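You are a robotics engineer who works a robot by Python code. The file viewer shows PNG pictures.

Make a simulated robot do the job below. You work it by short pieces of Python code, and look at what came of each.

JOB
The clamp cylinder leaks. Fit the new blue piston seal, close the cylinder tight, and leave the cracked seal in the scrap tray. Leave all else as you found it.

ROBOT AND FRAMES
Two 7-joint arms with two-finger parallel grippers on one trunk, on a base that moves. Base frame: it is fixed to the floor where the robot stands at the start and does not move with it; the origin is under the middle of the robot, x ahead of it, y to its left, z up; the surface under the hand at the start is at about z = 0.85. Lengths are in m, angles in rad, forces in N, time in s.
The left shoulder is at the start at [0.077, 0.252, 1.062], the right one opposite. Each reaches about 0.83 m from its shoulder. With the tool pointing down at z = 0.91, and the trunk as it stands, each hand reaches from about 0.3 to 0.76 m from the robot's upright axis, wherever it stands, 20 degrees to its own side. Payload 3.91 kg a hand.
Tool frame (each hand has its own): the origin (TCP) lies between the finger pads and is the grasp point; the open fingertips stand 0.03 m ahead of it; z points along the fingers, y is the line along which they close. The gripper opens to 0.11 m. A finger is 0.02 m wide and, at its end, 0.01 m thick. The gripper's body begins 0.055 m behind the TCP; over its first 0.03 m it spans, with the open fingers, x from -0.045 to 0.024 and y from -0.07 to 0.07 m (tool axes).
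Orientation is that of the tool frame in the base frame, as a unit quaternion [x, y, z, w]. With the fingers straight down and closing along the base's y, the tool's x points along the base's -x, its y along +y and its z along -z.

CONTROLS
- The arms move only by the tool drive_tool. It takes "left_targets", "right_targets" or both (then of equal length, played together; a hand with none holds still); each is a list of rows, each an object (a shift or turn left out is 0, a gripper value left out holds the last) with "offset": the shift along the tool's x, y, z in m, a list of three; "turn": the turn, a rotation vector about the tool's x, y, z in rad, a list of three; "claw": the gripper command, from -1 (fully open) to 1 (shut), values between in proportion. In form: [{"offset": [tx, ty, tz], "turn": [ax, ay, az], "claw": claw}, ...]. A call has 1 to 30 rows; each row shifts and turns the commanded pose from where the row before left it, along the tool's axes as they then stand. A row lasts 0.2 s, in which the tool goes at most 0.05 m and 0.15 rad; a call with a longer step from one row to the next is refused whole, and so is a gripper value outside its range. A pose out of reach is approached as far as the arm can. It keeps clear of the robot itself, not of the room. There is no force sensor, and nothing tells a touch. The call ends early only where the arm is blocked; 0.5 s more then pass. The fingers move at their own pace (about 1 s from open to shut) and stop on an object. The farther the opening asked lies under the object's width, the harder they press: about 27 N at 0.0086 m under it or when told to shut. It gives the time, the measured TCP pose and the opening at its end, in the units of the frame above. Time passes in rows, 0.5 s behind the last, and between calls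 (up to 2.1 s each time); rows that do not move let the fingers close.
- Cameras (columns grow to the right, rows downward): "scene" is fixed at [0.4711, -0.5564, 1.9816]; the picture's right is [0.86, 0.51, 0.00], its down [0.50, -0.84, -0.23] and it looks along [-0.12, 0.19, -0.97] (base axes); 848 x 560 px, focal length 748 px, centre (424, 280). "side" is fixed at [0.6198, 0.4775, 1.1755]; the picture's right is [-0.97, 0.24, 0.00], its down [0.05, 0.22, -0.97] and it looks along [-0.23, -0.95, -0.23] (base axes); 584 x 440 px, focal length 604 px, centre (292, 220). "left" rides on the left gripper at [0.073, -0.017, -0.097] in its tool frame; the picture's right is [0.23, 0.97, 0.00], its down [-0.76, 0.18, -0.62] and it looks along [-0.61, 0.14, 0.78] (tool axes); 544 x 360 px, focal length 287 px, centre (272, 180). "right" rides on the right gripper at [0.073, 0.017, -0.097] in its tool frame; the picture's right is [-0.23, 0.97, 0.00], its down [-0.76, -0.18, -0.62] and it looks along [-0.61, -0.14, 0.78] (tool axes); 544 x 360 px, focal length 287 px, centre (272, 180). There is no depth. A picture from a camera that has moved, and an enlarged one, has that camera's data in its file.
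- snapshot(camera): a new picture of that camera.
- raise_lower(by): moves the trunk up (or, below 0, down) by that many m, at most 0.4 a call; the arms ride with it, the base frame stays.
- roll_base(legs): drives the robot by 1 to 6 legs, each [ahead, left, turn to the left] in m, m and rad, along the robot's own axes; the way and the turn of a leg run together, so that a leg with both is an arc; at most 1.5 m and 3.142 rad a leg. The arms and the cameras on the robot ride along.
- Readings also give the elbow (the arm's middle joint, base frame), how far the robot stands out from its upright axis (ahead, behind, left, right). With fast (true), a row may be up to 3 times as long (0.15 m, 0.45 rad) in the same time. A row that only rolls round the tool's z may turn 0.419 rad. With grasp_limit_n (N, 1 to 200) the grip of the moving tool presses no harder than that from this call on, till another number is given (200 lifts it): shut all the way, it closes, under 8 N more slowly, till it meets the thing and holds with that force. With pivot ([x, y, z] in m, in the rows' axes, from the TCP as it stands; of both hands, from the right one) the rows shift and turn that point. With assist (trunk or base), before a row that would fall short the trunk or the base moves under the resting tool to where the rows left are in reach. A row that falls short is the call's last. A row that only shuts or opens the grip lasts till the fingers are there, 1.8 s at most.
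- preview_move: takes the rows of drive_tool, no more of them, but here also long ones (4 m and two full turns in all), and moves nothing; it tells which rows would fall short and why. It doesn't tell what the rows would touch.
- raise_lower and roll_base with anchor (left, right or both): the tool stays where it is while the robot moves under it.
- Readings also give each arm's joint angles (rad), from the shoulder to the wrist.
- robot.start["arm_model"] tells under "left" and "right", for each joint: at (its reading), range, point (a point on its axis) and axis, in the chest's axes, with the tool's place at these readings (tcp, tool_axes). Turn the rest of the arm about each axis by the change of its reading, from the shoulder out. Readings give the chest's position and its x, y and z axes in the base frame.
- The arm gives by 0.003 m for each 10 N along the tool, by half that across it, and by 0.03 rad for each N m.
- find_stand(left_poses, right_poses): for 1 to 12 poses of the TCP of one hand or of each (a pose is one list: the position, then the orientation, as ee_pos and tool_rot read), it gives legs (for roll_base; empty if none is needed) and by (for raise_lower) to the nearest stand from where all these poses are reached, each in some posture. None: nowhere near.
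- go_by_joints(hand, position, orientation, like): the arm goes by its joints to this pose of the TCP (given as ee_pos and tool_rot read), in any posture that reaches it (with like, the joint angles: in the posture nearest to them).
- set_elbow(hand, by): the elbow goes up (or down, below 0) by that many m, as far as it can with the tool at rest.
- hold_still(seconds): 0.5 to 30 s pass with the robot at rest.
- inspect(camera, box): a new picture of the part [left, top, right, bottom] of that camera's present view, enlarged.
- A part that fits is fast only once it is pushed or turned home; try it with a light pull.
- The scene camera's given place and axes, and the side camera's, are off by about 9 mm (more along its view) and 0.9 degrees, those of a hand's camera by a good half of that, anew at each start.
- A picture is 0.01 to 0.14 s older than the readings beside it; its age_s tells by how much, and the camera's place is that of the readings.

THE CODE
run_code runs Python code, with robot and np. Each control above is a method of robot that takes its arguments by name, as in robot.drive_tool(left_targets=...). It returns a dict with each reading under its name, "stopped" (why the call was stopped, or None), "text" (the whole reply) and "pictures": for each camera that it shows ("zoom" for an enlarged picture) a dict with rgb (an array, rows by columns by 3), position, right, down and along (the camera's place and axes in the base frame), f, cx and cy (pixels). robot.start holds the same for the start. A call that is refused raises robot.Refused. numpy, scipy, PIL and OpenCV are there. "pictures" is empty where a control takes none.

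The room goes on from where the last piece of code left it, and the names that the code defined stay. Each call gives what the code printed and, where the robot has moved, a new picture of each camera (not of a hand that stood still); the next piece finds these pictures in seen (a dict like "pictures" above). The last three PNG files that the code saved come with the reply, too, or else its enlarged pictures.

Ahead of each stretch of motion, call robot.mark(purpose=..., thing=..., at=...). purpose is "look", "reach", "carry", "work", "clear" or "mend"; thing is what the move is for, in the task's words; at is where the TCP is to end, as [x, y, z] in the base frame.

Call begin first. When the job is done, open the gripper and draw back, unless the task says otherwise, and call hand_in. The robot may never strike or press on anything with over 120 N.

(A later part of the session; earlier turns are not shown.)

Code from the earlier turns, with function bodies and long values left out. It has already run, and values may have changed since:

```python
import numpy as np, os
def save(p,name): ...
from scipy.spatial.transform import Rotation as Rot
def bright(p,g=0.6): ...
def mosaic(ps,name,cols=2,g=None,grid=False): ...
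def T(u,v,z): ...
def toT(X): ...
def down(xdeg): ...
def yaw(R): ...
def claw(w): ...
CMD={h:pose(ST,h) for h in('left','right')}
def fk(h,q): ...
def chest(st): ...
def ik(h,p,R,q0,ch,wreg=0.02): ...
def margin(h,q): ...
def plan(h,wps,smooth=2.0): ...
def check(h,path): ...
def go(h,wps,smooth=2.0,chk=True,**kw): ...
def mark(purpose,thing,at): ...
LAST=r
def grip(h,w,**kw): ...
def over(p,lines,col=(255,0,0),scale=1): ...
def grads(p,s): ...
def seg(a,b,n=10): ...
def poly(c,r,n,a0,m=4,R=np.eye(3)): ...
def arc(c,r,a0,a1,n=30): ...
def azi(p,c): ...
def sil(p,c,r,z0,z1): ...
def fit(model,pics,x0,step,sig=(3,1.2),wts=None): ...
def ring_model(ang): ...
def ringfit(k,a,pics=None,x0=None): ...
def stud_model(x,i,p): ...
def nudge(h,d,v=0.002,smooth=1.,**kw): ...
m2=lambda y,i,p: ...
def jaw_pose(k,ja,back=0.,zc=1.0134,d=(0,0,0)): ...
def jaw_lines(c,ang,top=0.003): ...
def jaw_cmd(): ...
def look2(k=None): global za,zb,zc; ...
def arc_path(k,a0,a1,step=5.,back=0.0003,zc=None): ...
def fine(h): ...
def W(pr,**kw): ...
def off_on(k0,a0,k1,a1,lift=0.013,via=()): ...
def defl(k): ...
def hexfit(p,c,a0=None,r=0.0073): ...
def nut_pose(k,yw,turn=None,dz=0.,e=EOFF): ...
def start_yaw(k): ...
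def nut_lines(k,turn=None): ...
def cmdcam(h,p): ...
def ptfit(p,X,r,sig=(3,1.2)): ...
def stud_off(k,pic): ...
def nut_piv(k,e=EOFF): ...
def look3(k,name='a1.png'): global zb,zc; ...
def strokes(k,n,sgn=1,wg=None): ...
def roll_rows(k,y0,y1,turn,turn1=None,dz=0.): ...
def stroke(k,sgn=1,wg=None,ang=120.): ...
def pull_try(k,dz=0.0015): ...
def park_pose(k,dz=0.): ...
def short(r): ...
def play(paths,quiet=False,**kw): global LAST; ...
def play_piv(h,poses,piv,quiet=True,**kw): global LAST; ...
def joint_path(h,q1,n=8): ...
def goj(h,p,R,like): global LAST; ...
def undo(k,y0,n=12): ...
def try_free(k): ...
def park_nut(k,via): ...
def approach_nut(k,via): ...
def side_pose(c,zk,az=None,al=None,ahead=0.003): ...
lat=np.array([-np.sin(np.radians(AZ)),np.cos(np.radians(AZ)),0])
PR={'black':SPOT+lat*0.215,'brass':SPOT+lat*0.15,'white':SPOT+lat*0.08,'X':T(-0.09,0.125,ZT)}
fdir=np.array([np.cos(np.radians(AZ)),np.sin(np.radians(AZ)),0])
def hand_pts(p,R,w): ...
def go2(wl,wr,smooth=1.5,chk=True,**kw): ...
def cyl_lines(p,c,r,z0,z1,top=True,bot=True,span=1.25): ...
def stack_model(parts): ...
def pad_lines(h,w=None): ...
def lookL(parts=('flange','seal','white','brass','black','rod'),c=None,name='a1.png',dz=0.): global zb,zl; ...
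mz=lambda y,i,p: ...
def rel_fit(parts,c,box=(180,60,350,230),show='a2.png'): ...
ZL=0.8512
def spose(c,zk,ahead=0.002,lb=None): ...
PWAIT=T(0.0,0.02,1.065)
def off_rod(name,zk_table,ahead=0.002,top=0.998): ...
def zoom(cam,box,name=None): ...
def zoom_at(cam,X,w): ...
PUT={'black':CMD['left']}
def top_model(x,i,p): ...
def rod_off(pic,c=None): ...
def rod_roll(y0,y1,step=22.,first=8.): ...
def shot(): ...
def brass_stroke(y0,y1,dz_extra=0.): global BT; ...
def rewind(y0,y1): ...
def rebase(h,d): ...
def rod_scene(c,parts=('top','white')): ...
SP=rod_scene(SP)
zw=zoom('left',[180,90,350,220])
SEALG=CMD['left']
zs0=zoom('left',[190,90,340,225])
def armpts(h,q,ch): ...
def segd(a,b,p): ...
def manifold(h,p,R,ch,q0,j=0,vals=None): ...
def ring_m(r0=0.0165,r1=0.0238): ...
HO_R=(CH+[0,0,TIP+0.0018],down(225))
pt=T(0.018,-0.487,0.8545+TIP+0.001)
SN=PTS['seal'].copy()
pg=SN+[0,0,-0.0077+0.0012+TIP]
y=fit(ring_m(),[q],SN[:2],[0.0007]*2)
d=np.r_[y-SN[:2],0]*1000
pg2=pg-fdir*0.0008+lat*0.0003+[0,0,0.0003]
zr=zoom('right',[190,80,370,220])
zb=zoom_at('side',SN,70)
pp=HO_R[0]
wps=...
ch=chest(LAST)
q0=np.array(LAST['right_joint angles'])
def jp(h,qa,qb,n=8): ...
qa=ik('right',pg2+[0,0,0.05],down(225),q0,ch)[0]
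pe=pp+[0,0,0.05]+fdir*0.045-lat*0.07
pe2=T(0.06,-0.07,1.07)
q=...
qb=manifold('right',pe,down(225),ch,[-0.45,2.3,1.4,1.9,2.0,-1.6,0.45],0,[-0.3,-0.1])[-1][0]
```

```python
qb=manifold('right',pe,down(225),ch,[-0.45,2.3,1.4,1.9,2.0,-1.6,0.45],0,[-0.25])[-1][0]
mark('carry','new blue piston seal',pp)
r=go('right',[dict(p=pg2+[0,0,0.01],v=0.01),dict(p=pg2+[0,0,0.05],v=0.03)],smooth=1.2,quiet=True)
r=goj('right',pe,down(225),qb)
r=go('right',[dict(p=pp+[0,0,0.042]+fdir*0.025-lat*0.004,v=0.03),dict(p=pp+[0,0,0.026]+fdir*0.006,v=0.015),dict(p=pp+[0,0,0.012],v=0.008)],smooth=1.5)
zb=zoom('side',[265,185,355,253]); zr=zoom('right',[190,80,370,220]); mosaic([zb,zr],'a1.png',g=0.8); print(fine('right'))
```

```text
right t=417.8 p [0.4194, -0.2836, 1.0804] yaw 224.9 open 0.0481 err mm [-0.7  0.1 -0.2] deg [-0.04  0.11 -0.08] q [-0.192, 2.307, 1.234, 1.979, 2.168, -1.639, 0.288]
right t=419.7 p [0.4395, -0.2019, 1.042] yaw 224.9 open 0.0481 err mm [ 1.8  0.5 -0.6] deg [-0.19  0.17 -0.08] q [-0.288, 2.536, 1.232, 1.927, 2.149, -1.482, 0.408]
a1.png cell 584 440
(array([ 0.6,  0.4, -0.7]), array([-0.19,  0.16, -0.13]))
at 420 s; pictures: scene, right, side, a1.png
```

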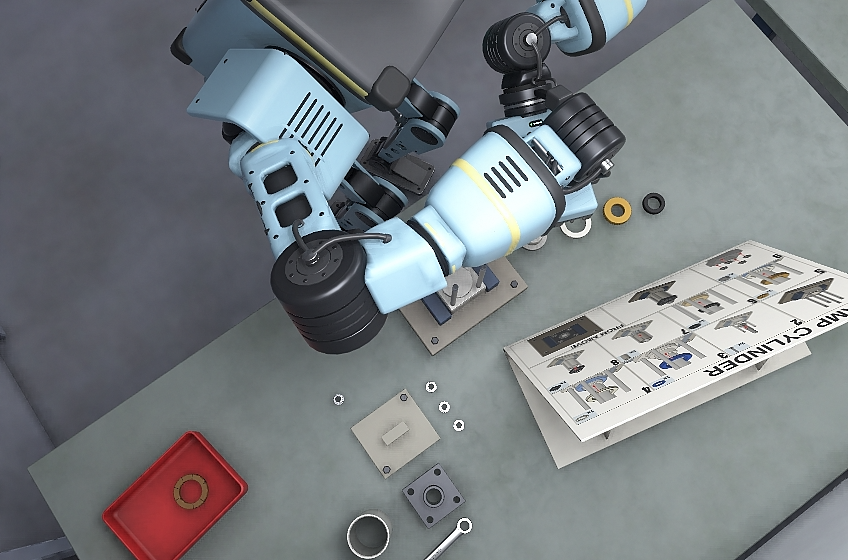

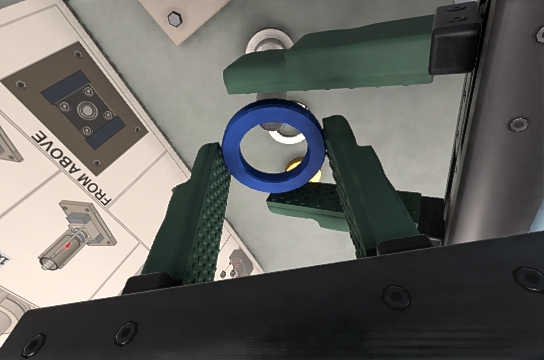

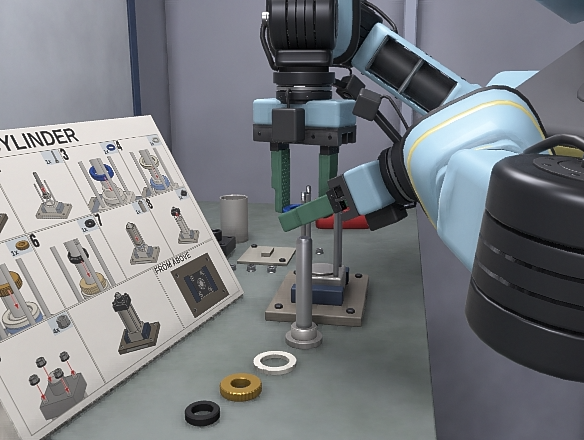

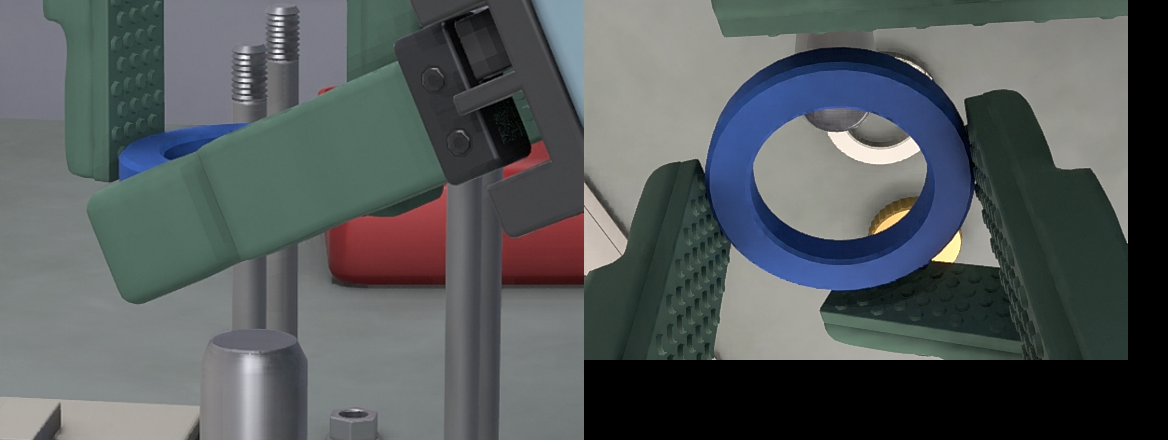

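```python
ph=pp+[0,0,0.0015]-lat*0.0012+fdir*0.0002
r=go('right',[dict(p=ph,v=0.005)],smooth=1.,quiet=True)
mark('reach','new blue piston seal',CMD['left'][0])
r=grip('left',0.041)
mark('clear','new blue piston seal',PWAIT)
r=grip('right',0.058)
r=go('right',[dict(p=ph+[0,0,0.016],v=0.01),dict(p=ph+[0,0,0.036]+fdir*0.03,v=0.022),dict(p=ph+[0,0,0.036]+fdir*0.045-lat*0.04,R=down(218),v=0.035),dict(p=PWAIT,R=down(160),w=0.03,v=0.035)],smooth=1.5)
zl=zoom('left',[190,90,340,225]); zb=zoom('side',[265,185,355,253]); mosaic([zb,zl],'a1.png',g=0.8); print(fine('left'))
```

```text
left t=421.6 p [0.4227, -0.1904, 1.0203] yaw 315.5 open 0.0479 err mm [-1.4 -1.5 -1. ] deg [-0.31  0.05  0.01] q [2.185, 0.175, -1.466, 2.189, 0.597, -1.295, -1.777]
right t=422.2 p [0.4373, -0.2031, 1.0319] yaw 225.2 open 0.0579 err mm [ 0.3  0.3 -0.2] deg [ 0.04 -0.11  0.18] q [-0.295, 2.529, 1.22, 1.953, 2.133, -1.457, 0.417]
right t=425.6 p [0.3866, -0.3161, 1.0654] yaw 159.9 open 0.0304 err mm [ 2.1 -0.7  0.4] deg [ 0.21 -0.15 -0.15] q [0.014, 2.203, 1.009, 2.131, 2.203, -1.56, 1.372]
a1.png cell 584 440
(array([ 0.4, -0.7, -0.3]), array([-0.38,  0.04,  0.28]))
at 426 s; pictures: scene, right, left, side, a1.png
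```

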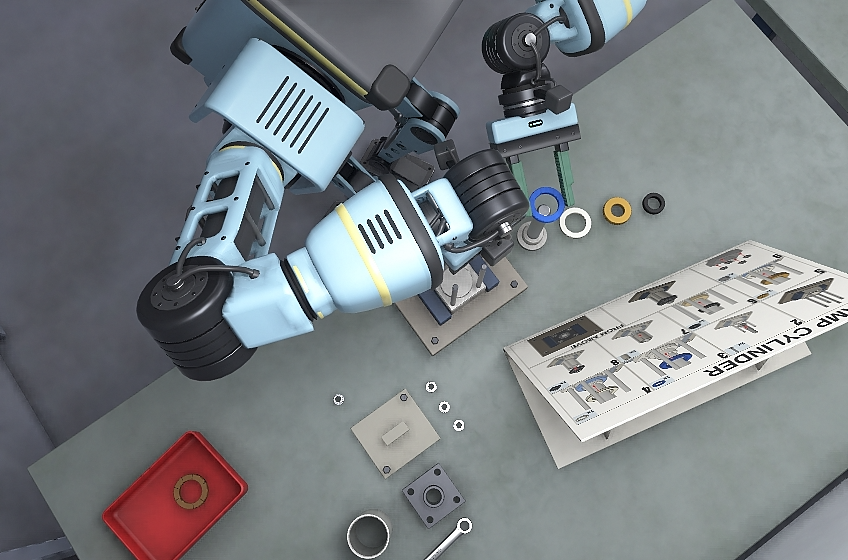

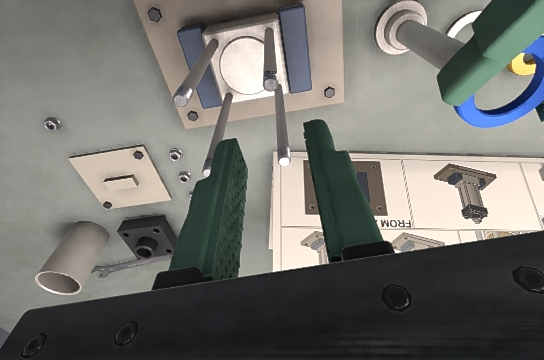

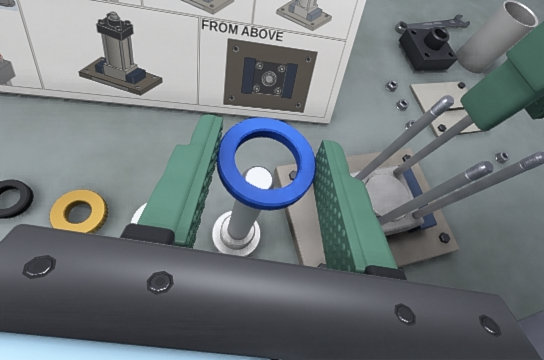

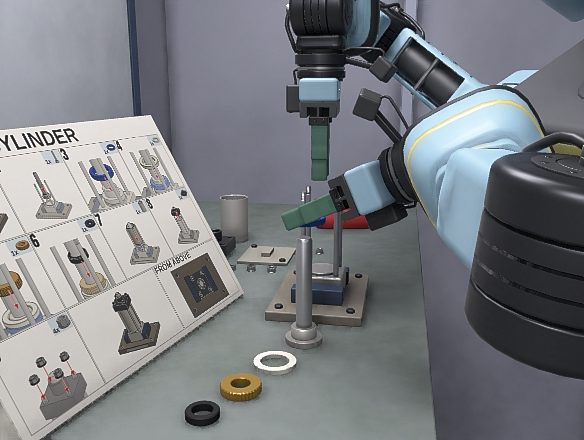

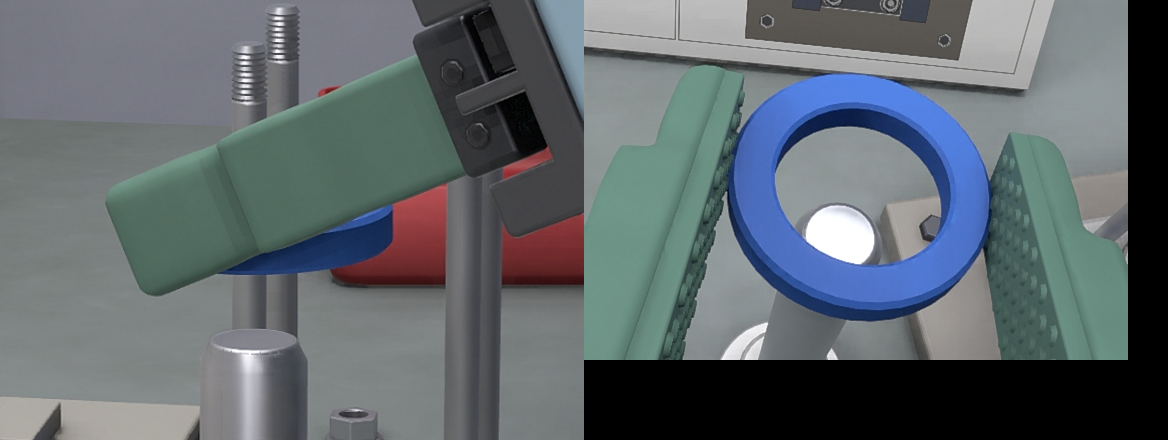

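```python
def ring5(rads):
    def m(x,i,p):
        Rr=Rot.from_rotvec(x[3]*lat+x[4]*fdir).as_matrix(); c=x[:3]; a=azi(p,c); L=[]
        for r_,dz,a0,a1 in rads:
            L.append(c+arc([0,0,dz],r_,a+a0,a+a1,40)@Rr.T)
        return L
    return m
RADS=[(0.0171,0,0,6.283),(0.0238,0,0,6.283),(0.0247,-0.0009,-1.3,1.3),(0.0162,-0.0009,1.9,4.4),(0.0247,-0.0069,-1.1,1.1),(0.0162,-0.0069,2.1,4.2)]
def camat(h,pic,pose_):
    keep=CMD[h]; CMD[h]=pose_; q=cmdcam(h,pic); CMD[h]=keep; return q
mm=ring5(RADS)
qa_=camat('left',zs0,SEALG); xa=fit(mm,[qa_],np.r_[SP[:2],ZL+0.0157,0,0],[0.0006]*3+[0.02]*2)
qb_=cmdcam('left',zl); dz=CMD['left'][0]-SEALG[0]; xb=fit(mm,[qb_],np.r_[SP[:2],ZL+0.0177+dz[2],0,0],[0.0006]*3+[0.02]*2)
for x,o in((xa,0*dz),(xb,dz)):
    d=(x[:3]-o-SP)*1000; print('ahead %.2f left %.2f top %.2f pitch %.1f roll %.1f'%(d@fdir,d@lat,d[2],np.degrees(x[3]),np.degrees(x[4])))
mosaic([over(bright(qa_,0.7),mm(xa,0,qa_),scale=1.6),over(bright(qb_,0.7),mm(xb,0,qb_),scale=1.6,col=(255,255,0))],'a1.png')
```

```text
ahead -0.71 left -0.06 top 15.67 pitch -0.4 roll 0.1
ahead -1.87 left -0.09 top 19.33 pitch 1.2 roll 0.3
a1.png cell 870 576
at 426 s; pictures: a1.png
```

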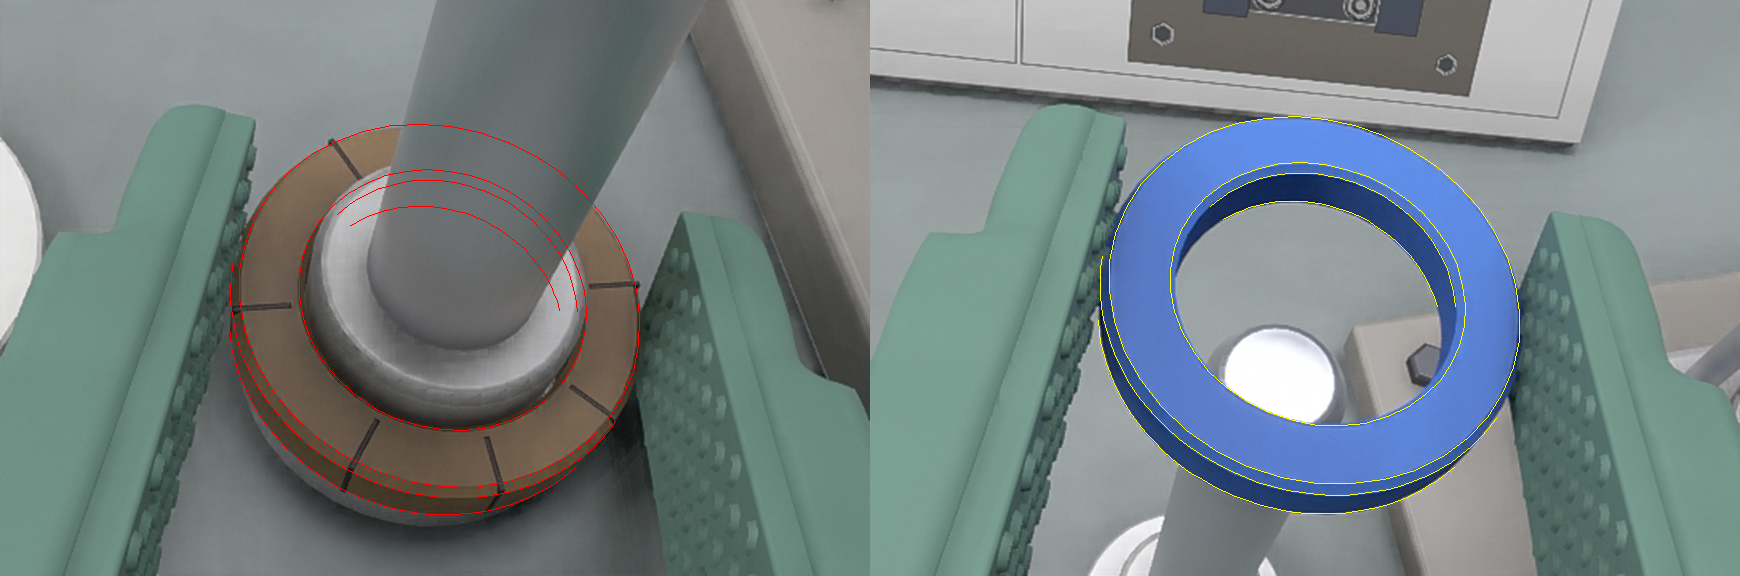

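```python
pseat=SEALG[0]+fdir*0.0012-[0,0,0.0035]
mark('carry','new blue piston seal',pseat)
r=go('left',[dict(p=pseat+[0,0,0.128],v=0.012),dict(p=pseat+[0,0,0.035],v=0.025),dict(p=pseat+[0,0,0.0165],v=0.008)],smooth=1.5)
def conc(top0,show='a2.png',rads=RADS,extra=('flange','rod')):
    zl=zoom('left',[190,90,340,225]); q=cmdcam('left',zl); m5=ring5(rads)
    x=fit(m5,[q],np.r_[SP[:2],top0,0,0],[0.0006]*3+[0.02]*2)
    ms=lambda y,i,p:sil(p,np.r_[y,0],0.01,x[2]+0.012,ZL+0.075)
    y=fit(ms,[q],SP[:2],[0.0005]*2,sig=(2,1.2))
    for nm,z in(('ring',x[:3]),('rod',np.r_[y,ZL])):
        d=(z-SP)*1000; print(nm,'ahead %.2f left %.2f z %.2f'%(d@fdir,d@lat,d[2]))
    print('pitch %.1f roll %.1f'%tuple(np.degrees(x[3:])))
    save(over(bright(q,0.7),m5(x,0,q)+ms(y,0,q),scale=2),show); return x,y
x,y=conc(ZL+0.0157+0.0165); lookL(('flange','rod')); print(fine('left'))
```

```text
left t=427.7 p [0.4249, -0.1887, 0.8927] yaw 315.9 open 0.048 err mm [-0.1  1.1 -1.1] deg [-0.2   0.14  0.37] q [1.939, 0.182, -1.714, 2.154, 0.209, -1.229, -1.691]
ring ahead -0.73 left -0.09 z 32.51
rod ahead 0.01 left -0.44 z 0.00
pitch 1.2 roll 0.2
a1.png cell 876 660
(array([ 0.4,  0.6, -1.3]), array([-0.24,  0.1 ,  0.33]))
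at 428 s; pictures: scene, left, side, a2.png, a1.png
```

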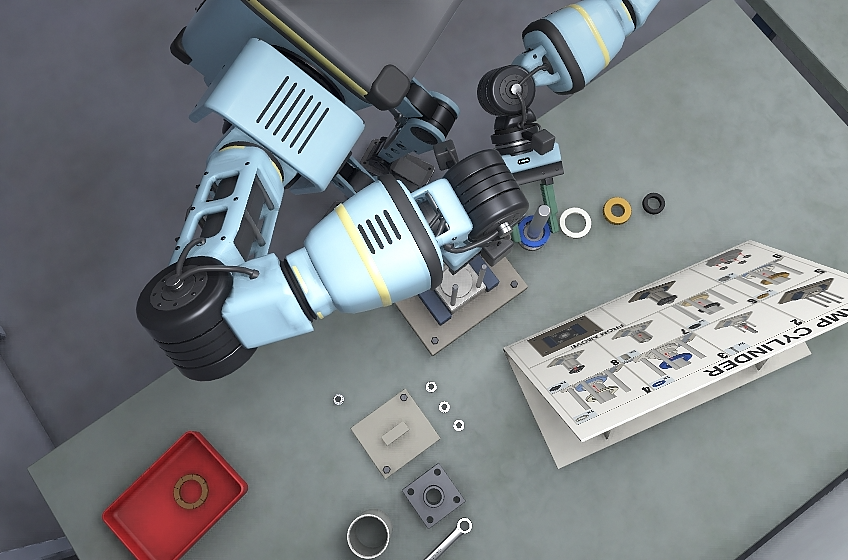

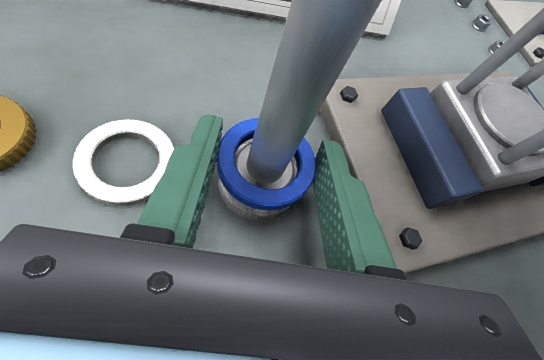

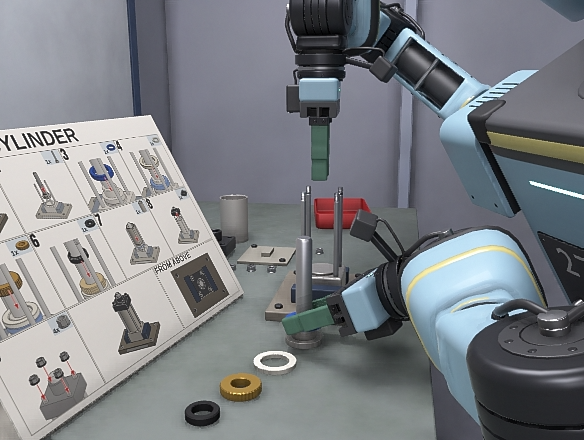

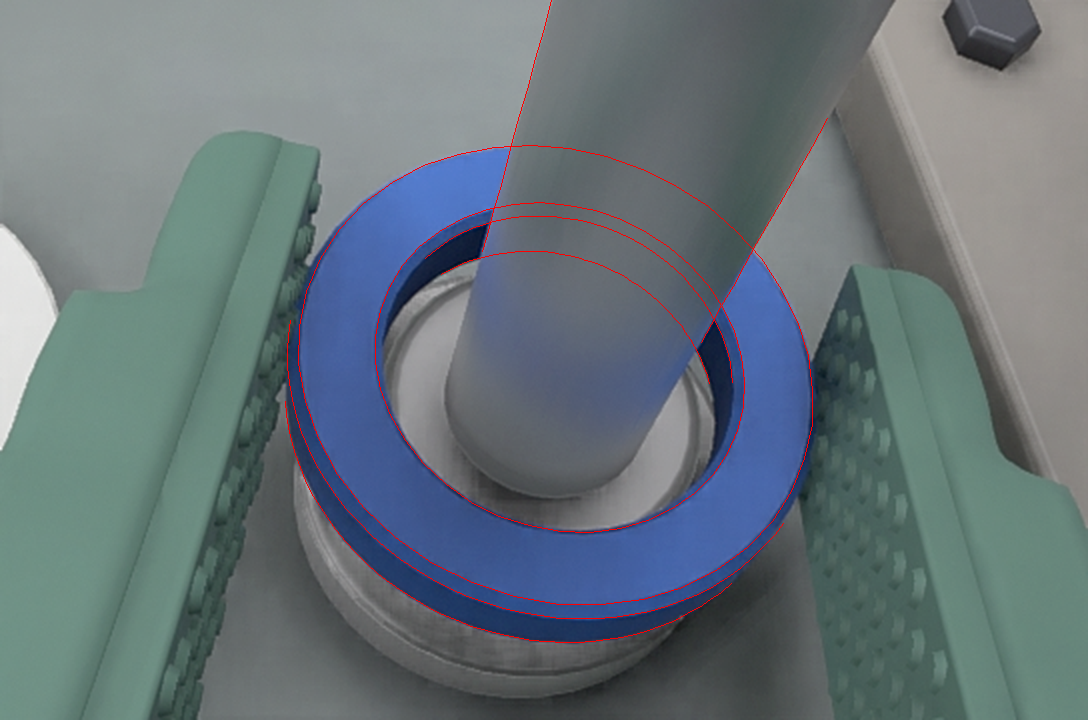

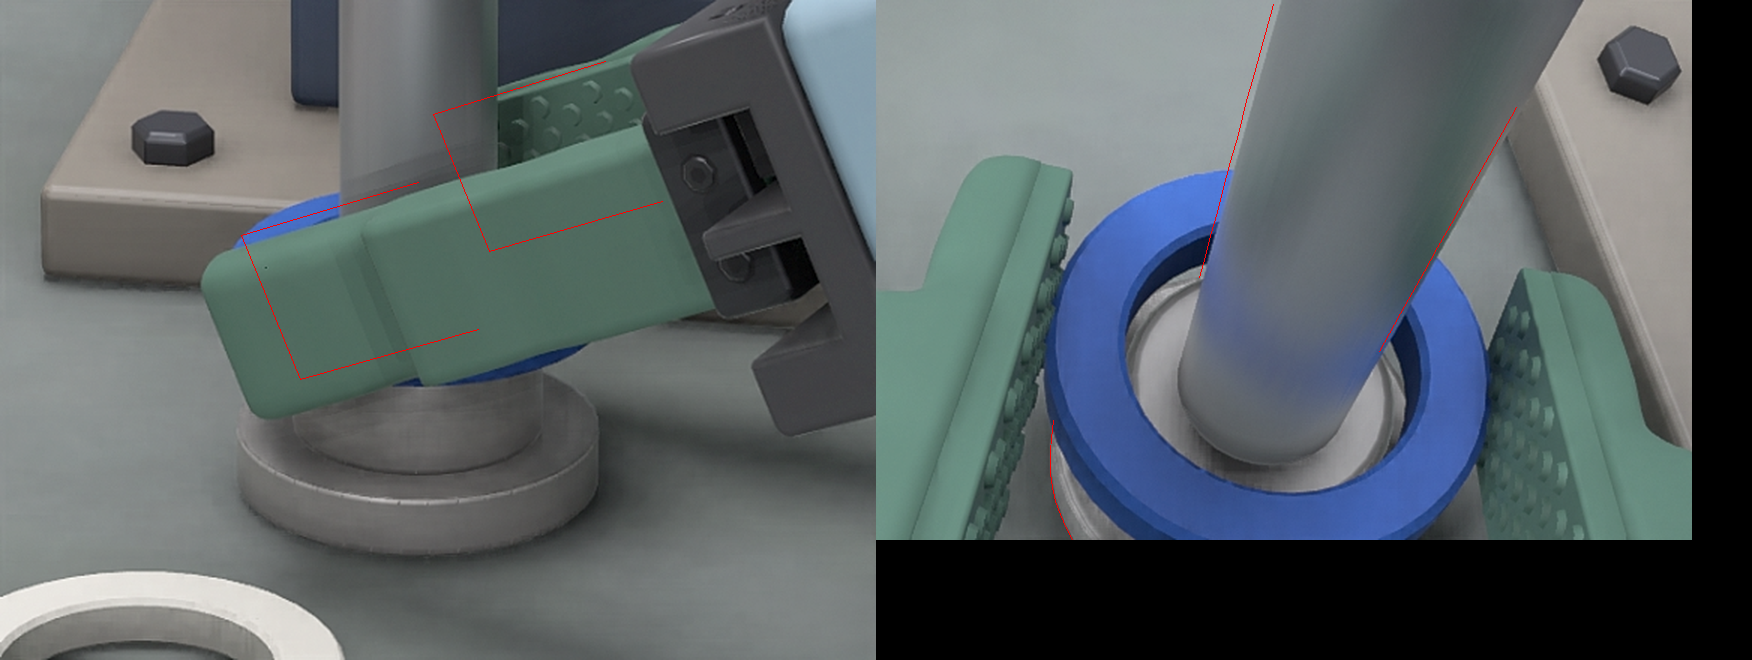

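```python
pseat=pseat+fdir*0.0003-lat*0.0003
mark('work','new blue piston seal',pseat)
r=go('left',[dict(p=pseat+[0,0,0.0135],v=0.002),dict(p=pseat+[0,0,0.008],v=0.002),dict(p=pseat-[0,0,0.0012],v=0.0025)],smooth=1.,chk=False)
x,y=conc(ZL+0.0157-0.0012); lookL(('flange','rod')); print(fine('left'))
```

```text
left t=430.1 p [0.4238, -0.1893, 0.8777] yaw 315.4 open 0.048 err mm [-1.2  0.9  1.6] deg [-0.26 -0.07  0.08] q [1.911, 0.18, -1.738, 2.138, 0.166, -1.213, -1.684]
ring ahead -0.48 left -0.36 z 14.87
rod ahead 0.02 left -0.12 z 0.00
pitch 0.9 roll 0.4
a1.png cell 876 660
(array([-0.6, -0.3,  1.7]), array([-0.28, -0.05,  0.11]))
at 430 s; pictures: scene, left, side, a2.png, a1.png
```

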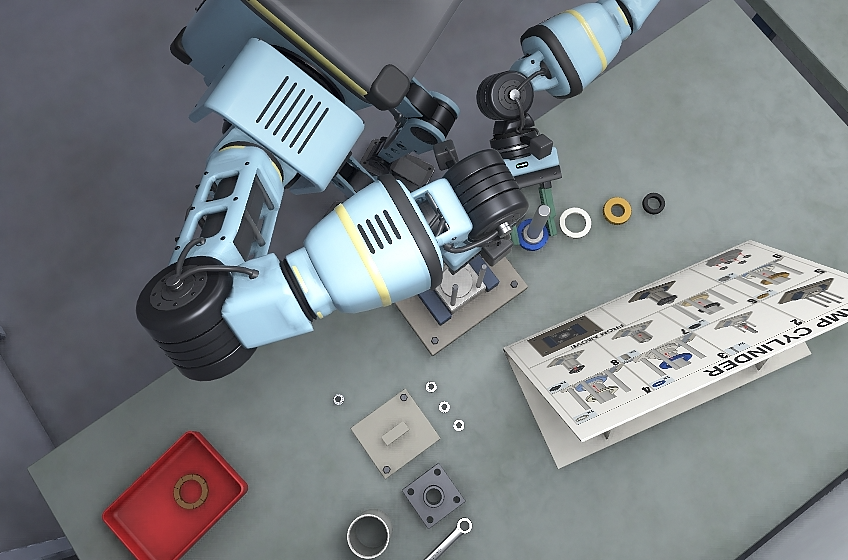

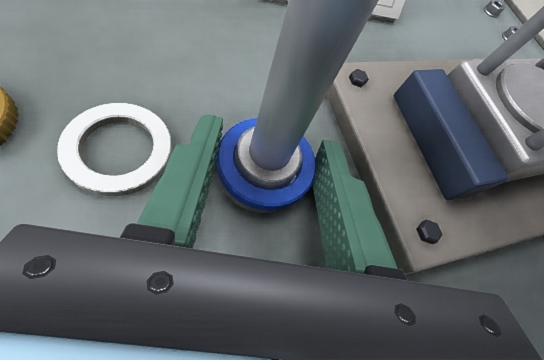

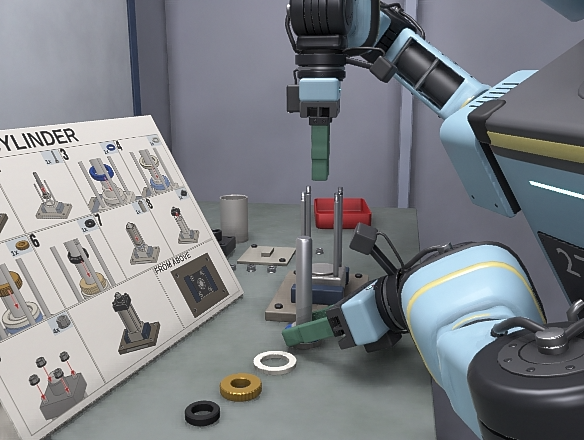

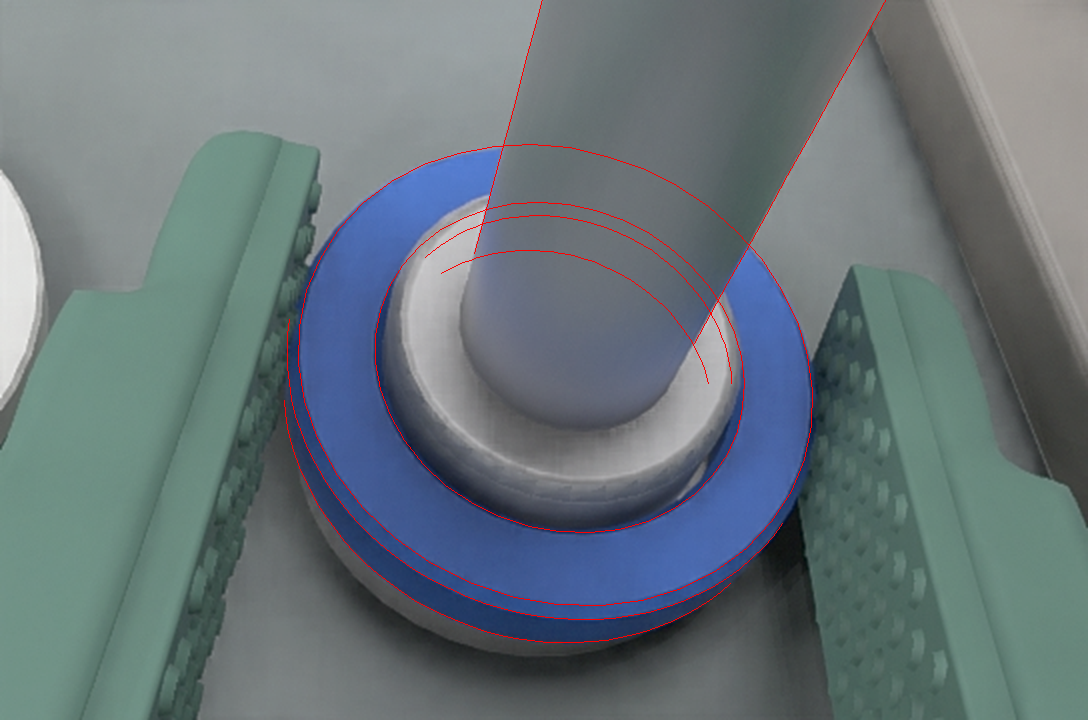

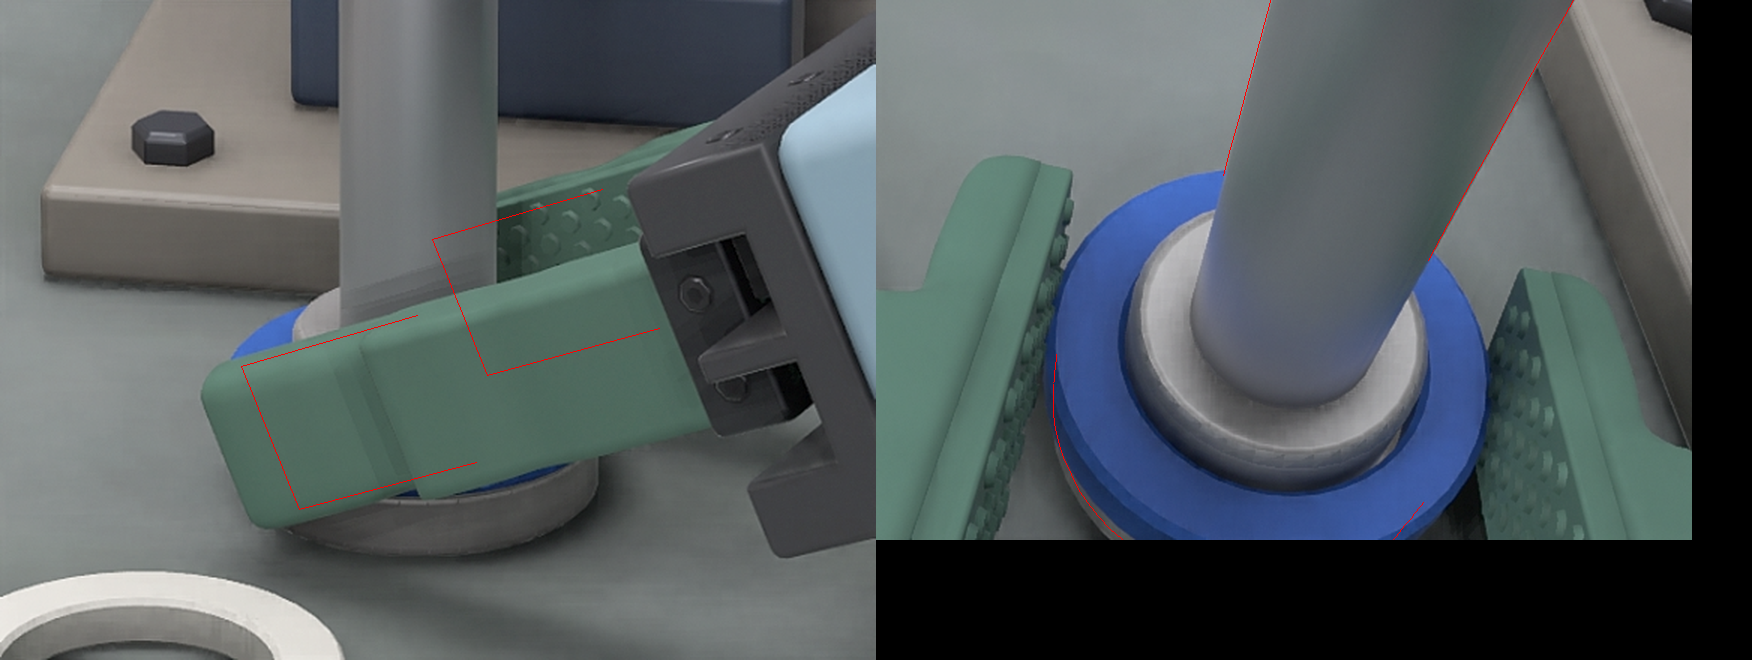

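```python
WR=[(0.0169,0,0,6.283),(0.0241,0,0,6.283),(0.0247,-0.0006,-1.3,1.3),(0.0163,-0.0006,1.9,4.4),(0.0247,-0.0054,-1.1,1.1),(0.0163,-0.0054,2.1,4.2)]
def ring_seen(q,c,top,rads,show=None,free=False):
    m5=ring5(rads)
    if free: x=fit(m5,[q],np.r_[c[:2],top,0,0],[0.0006]*3+[0.02]*2)
    else:
        m3=lambda y,i,p:m5(np.r_[y,0,0],i,p); x=np.r_[fit(m3,[q],np.r_[c[:2],top],[0.0006]*3),0,0]
    d=(x[:3]-np.r_[c[:2],top])*1000; print('ring seen: ahead %.2f left %.2f up %.2f pitch %.1f roll %.1f'%(d@fdir,d@lat,d[2],*np.degrees(x[3:])))
    if show: save(over(bright(q,0.8),m5(x,0,q),scale=2),show)
    return x
xw=ring_seen(camat('left',zw,PUT['white']),PR['white'],ZL+0.006,WR)
t=CMD['left'][0]; pw=PUT['white'][0].copy()
mark('clear','new blue piston seal',t+[0,0,0.022]-fdir*0.046)
r=play({'left':[(t+[0,0,0.001],CMD['left'][1],claw(0.050)),(t+[0,0,0.0015],CMD['left'][1],claw(0.057))]},quiet=True)
mark('reach','white ring',pw)
r=go('left',[dict(p=t+[0,0,0.014]-fdir*0.010,v=0.015),
  dict(p=t+[0,0,0.022]-fdir*0.046+lat*0.006,v=0.03,w=0.059),
  dict(p=pw+[0,0,0.024]-fdir*0.044-lat*0.004,v=0.03),
  dict(p=pw+[0,0,0.012]-fdir*0.018,v=0.015,w=0.057),
  dict(p=pw+[0,0,0.004]-fdir*0.002,v=0.008)],smooth=1.5)
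zl=zoom('left',[180,90,350,220]); xw=ring_seen(cmdcam('left',zl),PR['white'],ZL+0.006,WR,'a2.png'); print(fine('left'))
z3=zoom('left',[335,120,475,240]); save(z3,'a1.png')
```

```text
ring seen: ahead -0.47 left 0.50 up -0.09 pitch 0.0 roll 0.0
left t=433.5 p [0.4718, -0.1348, 0.8765] yaw 315.1 open 0.0571 err mm [ 0.3 -0.1 -0.9] deg [0.22 0.17 0.17] q [1.944, 0.384, -1.735, 2.149, 0.201, -1.028, -1.742]
ring seen: ahead -0.69 left 0.19 up 0.89 pitch 0.0 roll 0.0
(array([ 0.8, -0.4, -0.4]), array([0.15, 0.14, 0.17]))
at 433 s; pictures: scene, left, side, a2.png, a1.png
```

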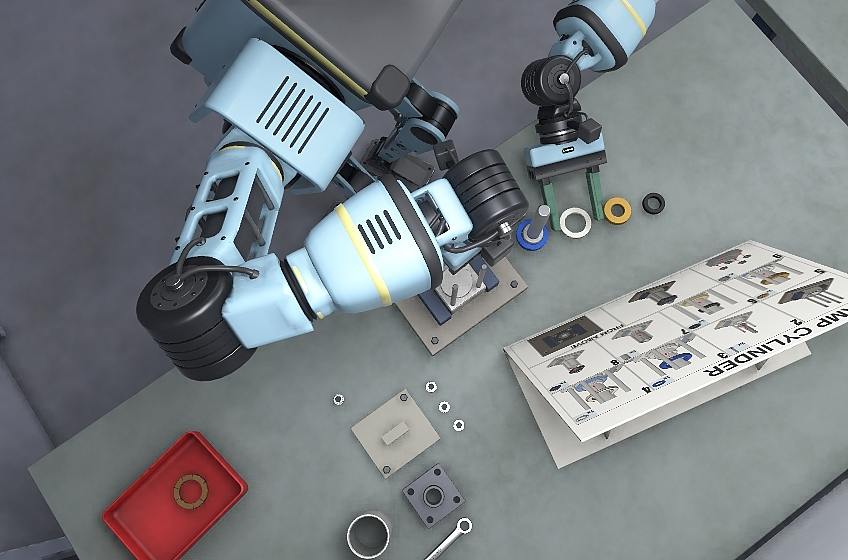

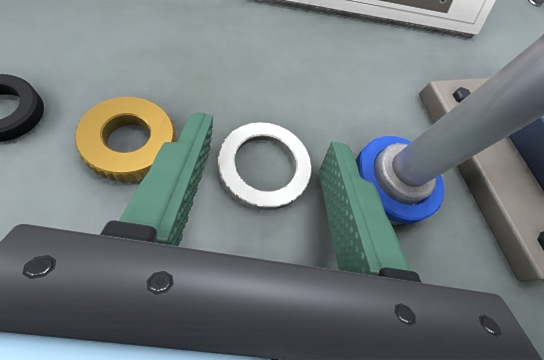

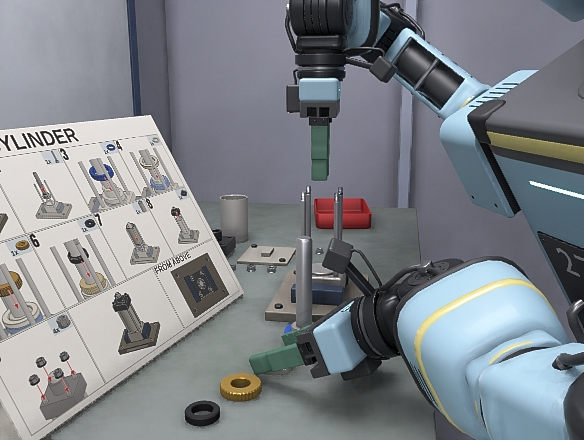

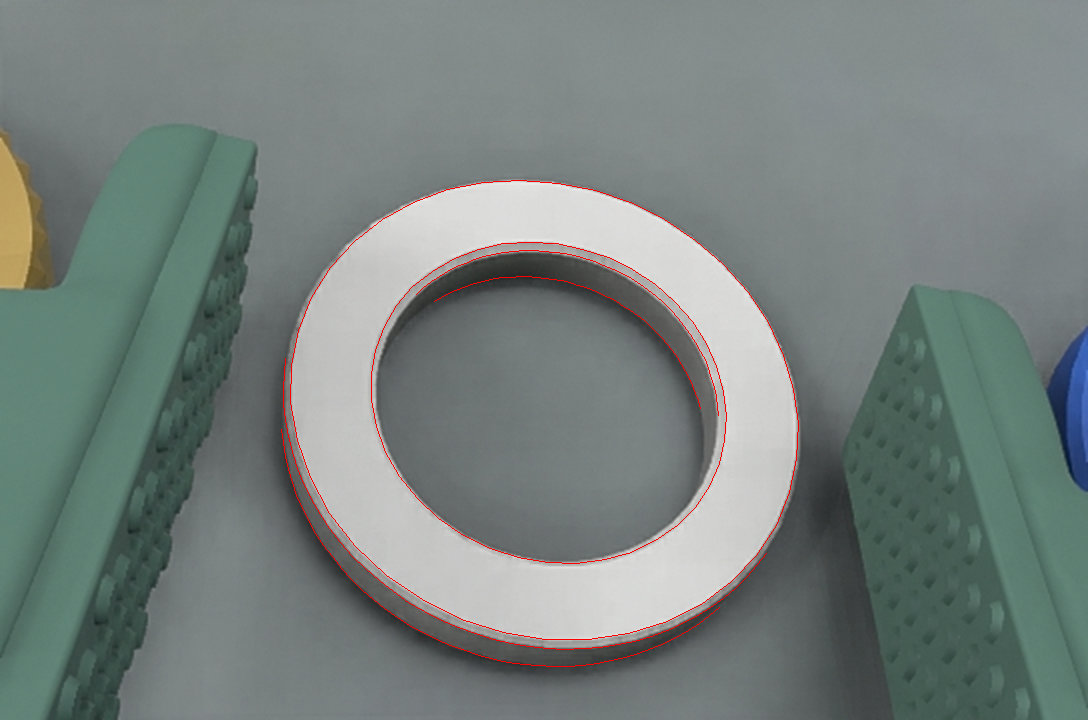

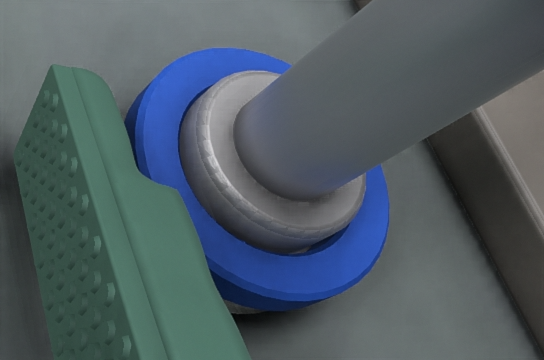

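```python
pw=PUT['white'][0]+lat*0.0002-fdir*0.0002+[0,0,0.0005]
r=go('left',[dict(p=pw,w=0.055,v=0.004)],smooth=1.,chk=False,quiet=True)
r=grip('left',0.042)
zl=zoom('left',[180,90,350,220]); xw=ring_seen(cmdcam('left',zl),PR['white'],ZL+0.006,WR)
zside=None
def on_rod(name,x,ztop,hover,top=1.0):
    """x: ring's top centre as seen at the present pose; ztop: where its top is to end"""
    t,R=CMD['left']; p=t+np.r_[SP[:2]-x[:2],ztop-x[2]]; zt=spose(SP,top)[0][2]
    mark('carry',name,p); up=np.r_[p[:2],zt]; away=np.r_[(t-p)[:2],0]; away/=np.linalg.norm(away)
    go('left',[dict(p=t+[0,0,0.012],v=0.01),dict(p=up+away*0.052+[0,0,0.002],v=0.035),dict(p=up+away*0.012+[0,0,0.006],v=0.025),dict(p=up+[0,0,0.002],v=0.01),dict(p=up-[0,0,0.022],v=0.01),dict(p=p+[0,0,hover+0.018],v=0.025),dict(p=p+[0,0,hover],v=0.008)],smooth=1.3)
    return p
pseat=on_rod('white ring',xw+np.r_[fdir*0.0003,0,0],ZL+0.0217,0.009)
x,y=conc(ZL+0.0217+0.009,rads=WR); lookL(('flange','seal','rod')); print(fine('left'))
```

```text
left t=435.4 p [0.4723, -0.1355, 0.8726] yaw 315.1 open 0.0481 err mm [-0.6  0.3 -1.3] deg [0.22 0.17 0.17] q [1.937, 0.379, -1.738, 2.138, 0.194, -1.023, -1.742]
ring seen: ahead -1.07 left 0.75 up 0.70 pitch 0.0 roll 0.0
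left t=439.3 p [0.4246, -0.1891, 0.8963] yaw 315.2 open 0.0481 err mm [-0.3  0.5 -1.6] deg [0.26 0.16 0.31] q [2.012, 0.171, -1.752, 2.157, 0.239, -1.215, -1.634]
ring ahead -0.41 left -0.03 z 30.99
rod ahead -0.69 left -0.76 z 0.00
pitch -0.0 roll 0.7
a1.png cell 876 660
(array([ 0.6,  0.7, -0.7]), array([0.21, 0.14, 0.23]))
at 439 s; pictures: scene, left, side, a2.png, a1.png
```

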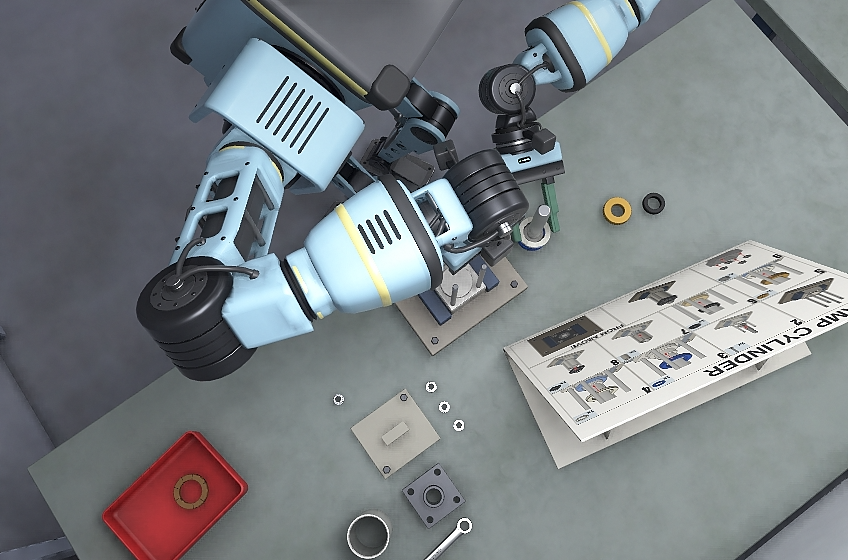

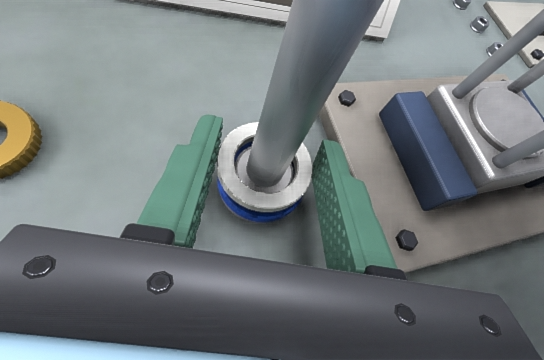

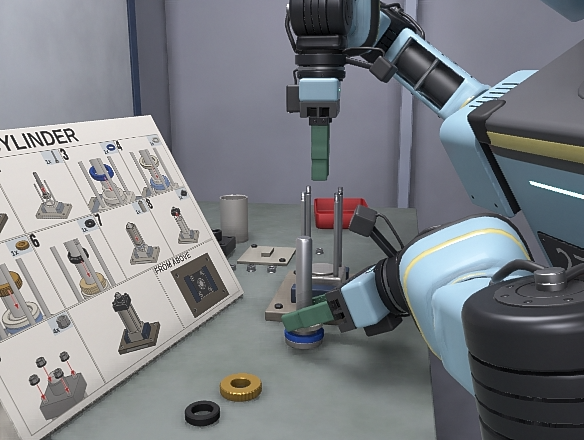

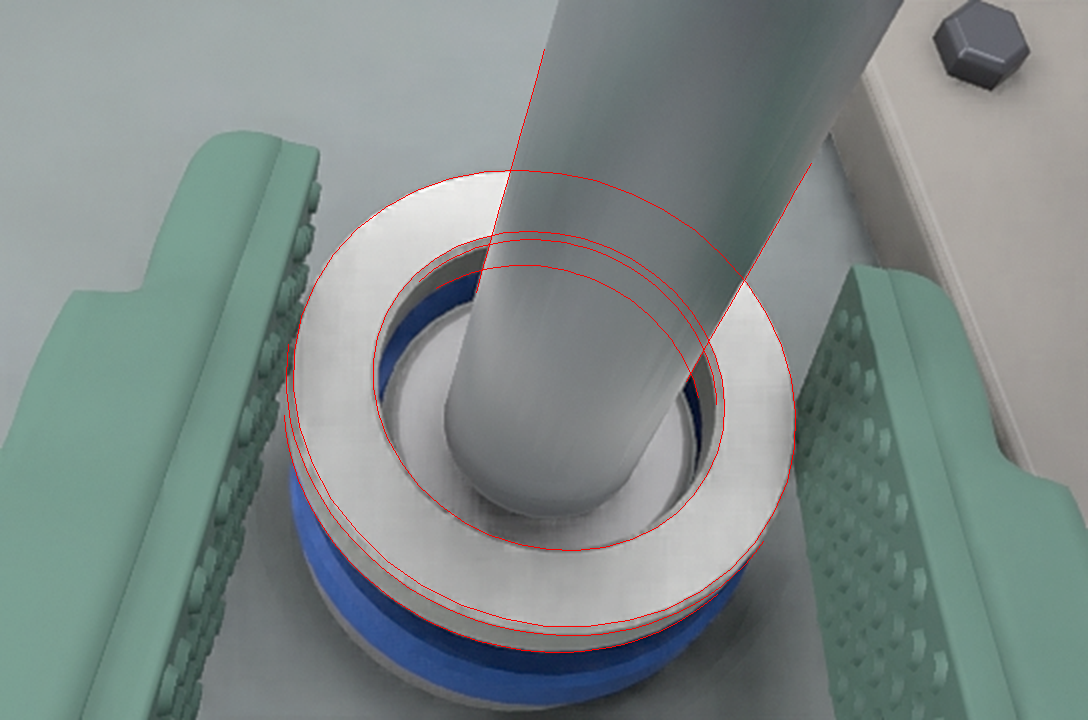

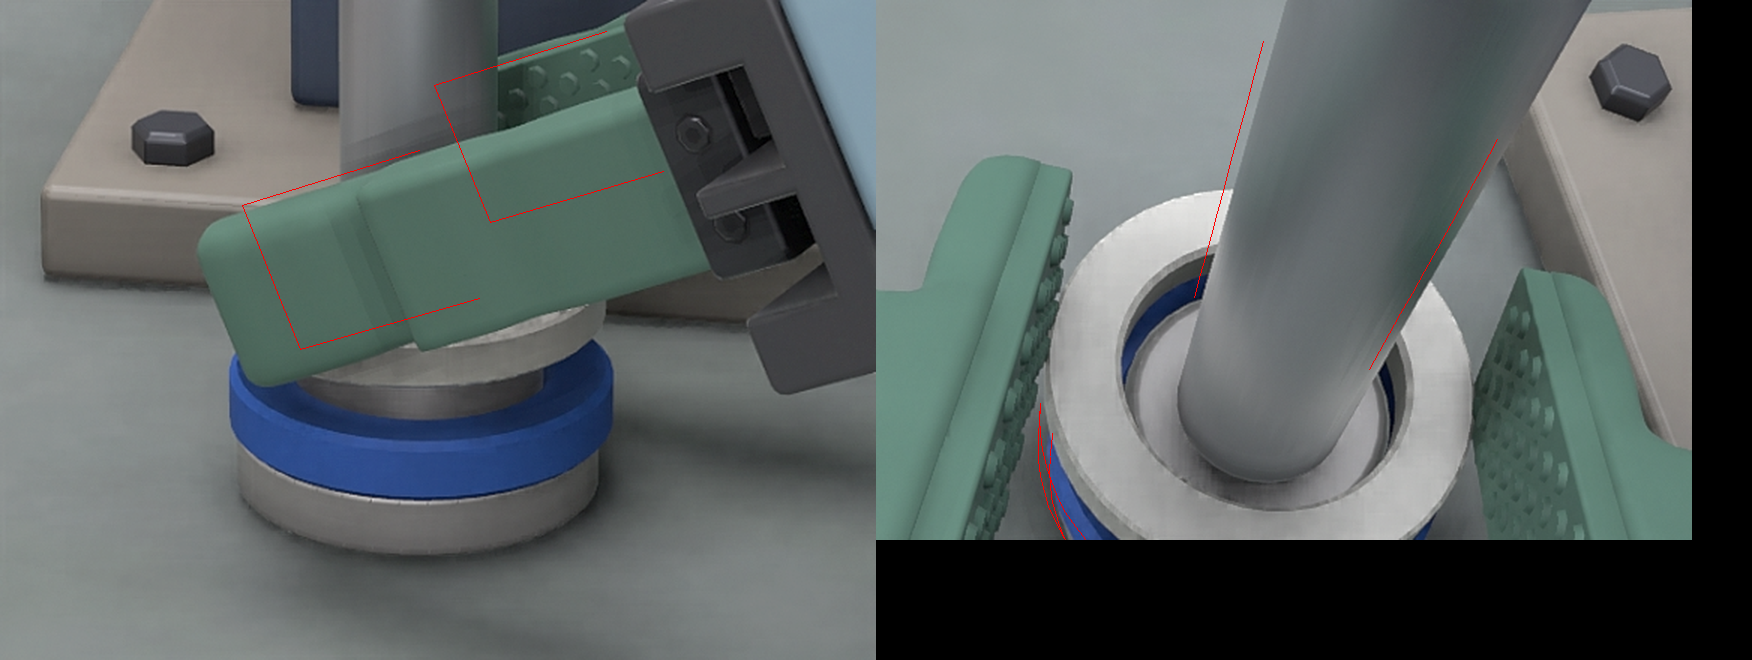

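```python
pseat=pseat-fdir*0.0004-lat*0.0007
mark('work','white ring',pseat)
r=go('left',[dict(p=pseat+[0,0,0.0068],v=0.002),dict(p=pseat+[0,0,0.003],v=0.002),dict(p=pseat-[0,0,0.001],v=0.002)],smooth=1.,chk=False)
x,y=conc(ZL+0.0217-0.001,rads=WR); lookL(('flange','seal','rod')); print(fine('left'))
```

```text
left t=440.9 p [0.424, -0.1898, 0.8885] yaw 315.2 open 0.0481 err mm [-0.1  0.   0.6] deg [-0.02  0.1   0.04] q [1.995, 0.169, -1.766, 2.15, 0.211, -1.213, -1.628]
ring ahead -0.79 left -0.63 z 21.09
rod ahead -1.20 left -0.44 z 0.00
pitch 0.1 roll 0.1
a1.png cell 876 660
(array([0.3, 0.1, 1.8]), array([-0.02,  0.01,  0.14]))
at 441 s; pictures: scene, left, side, a2.png, a1.png
```

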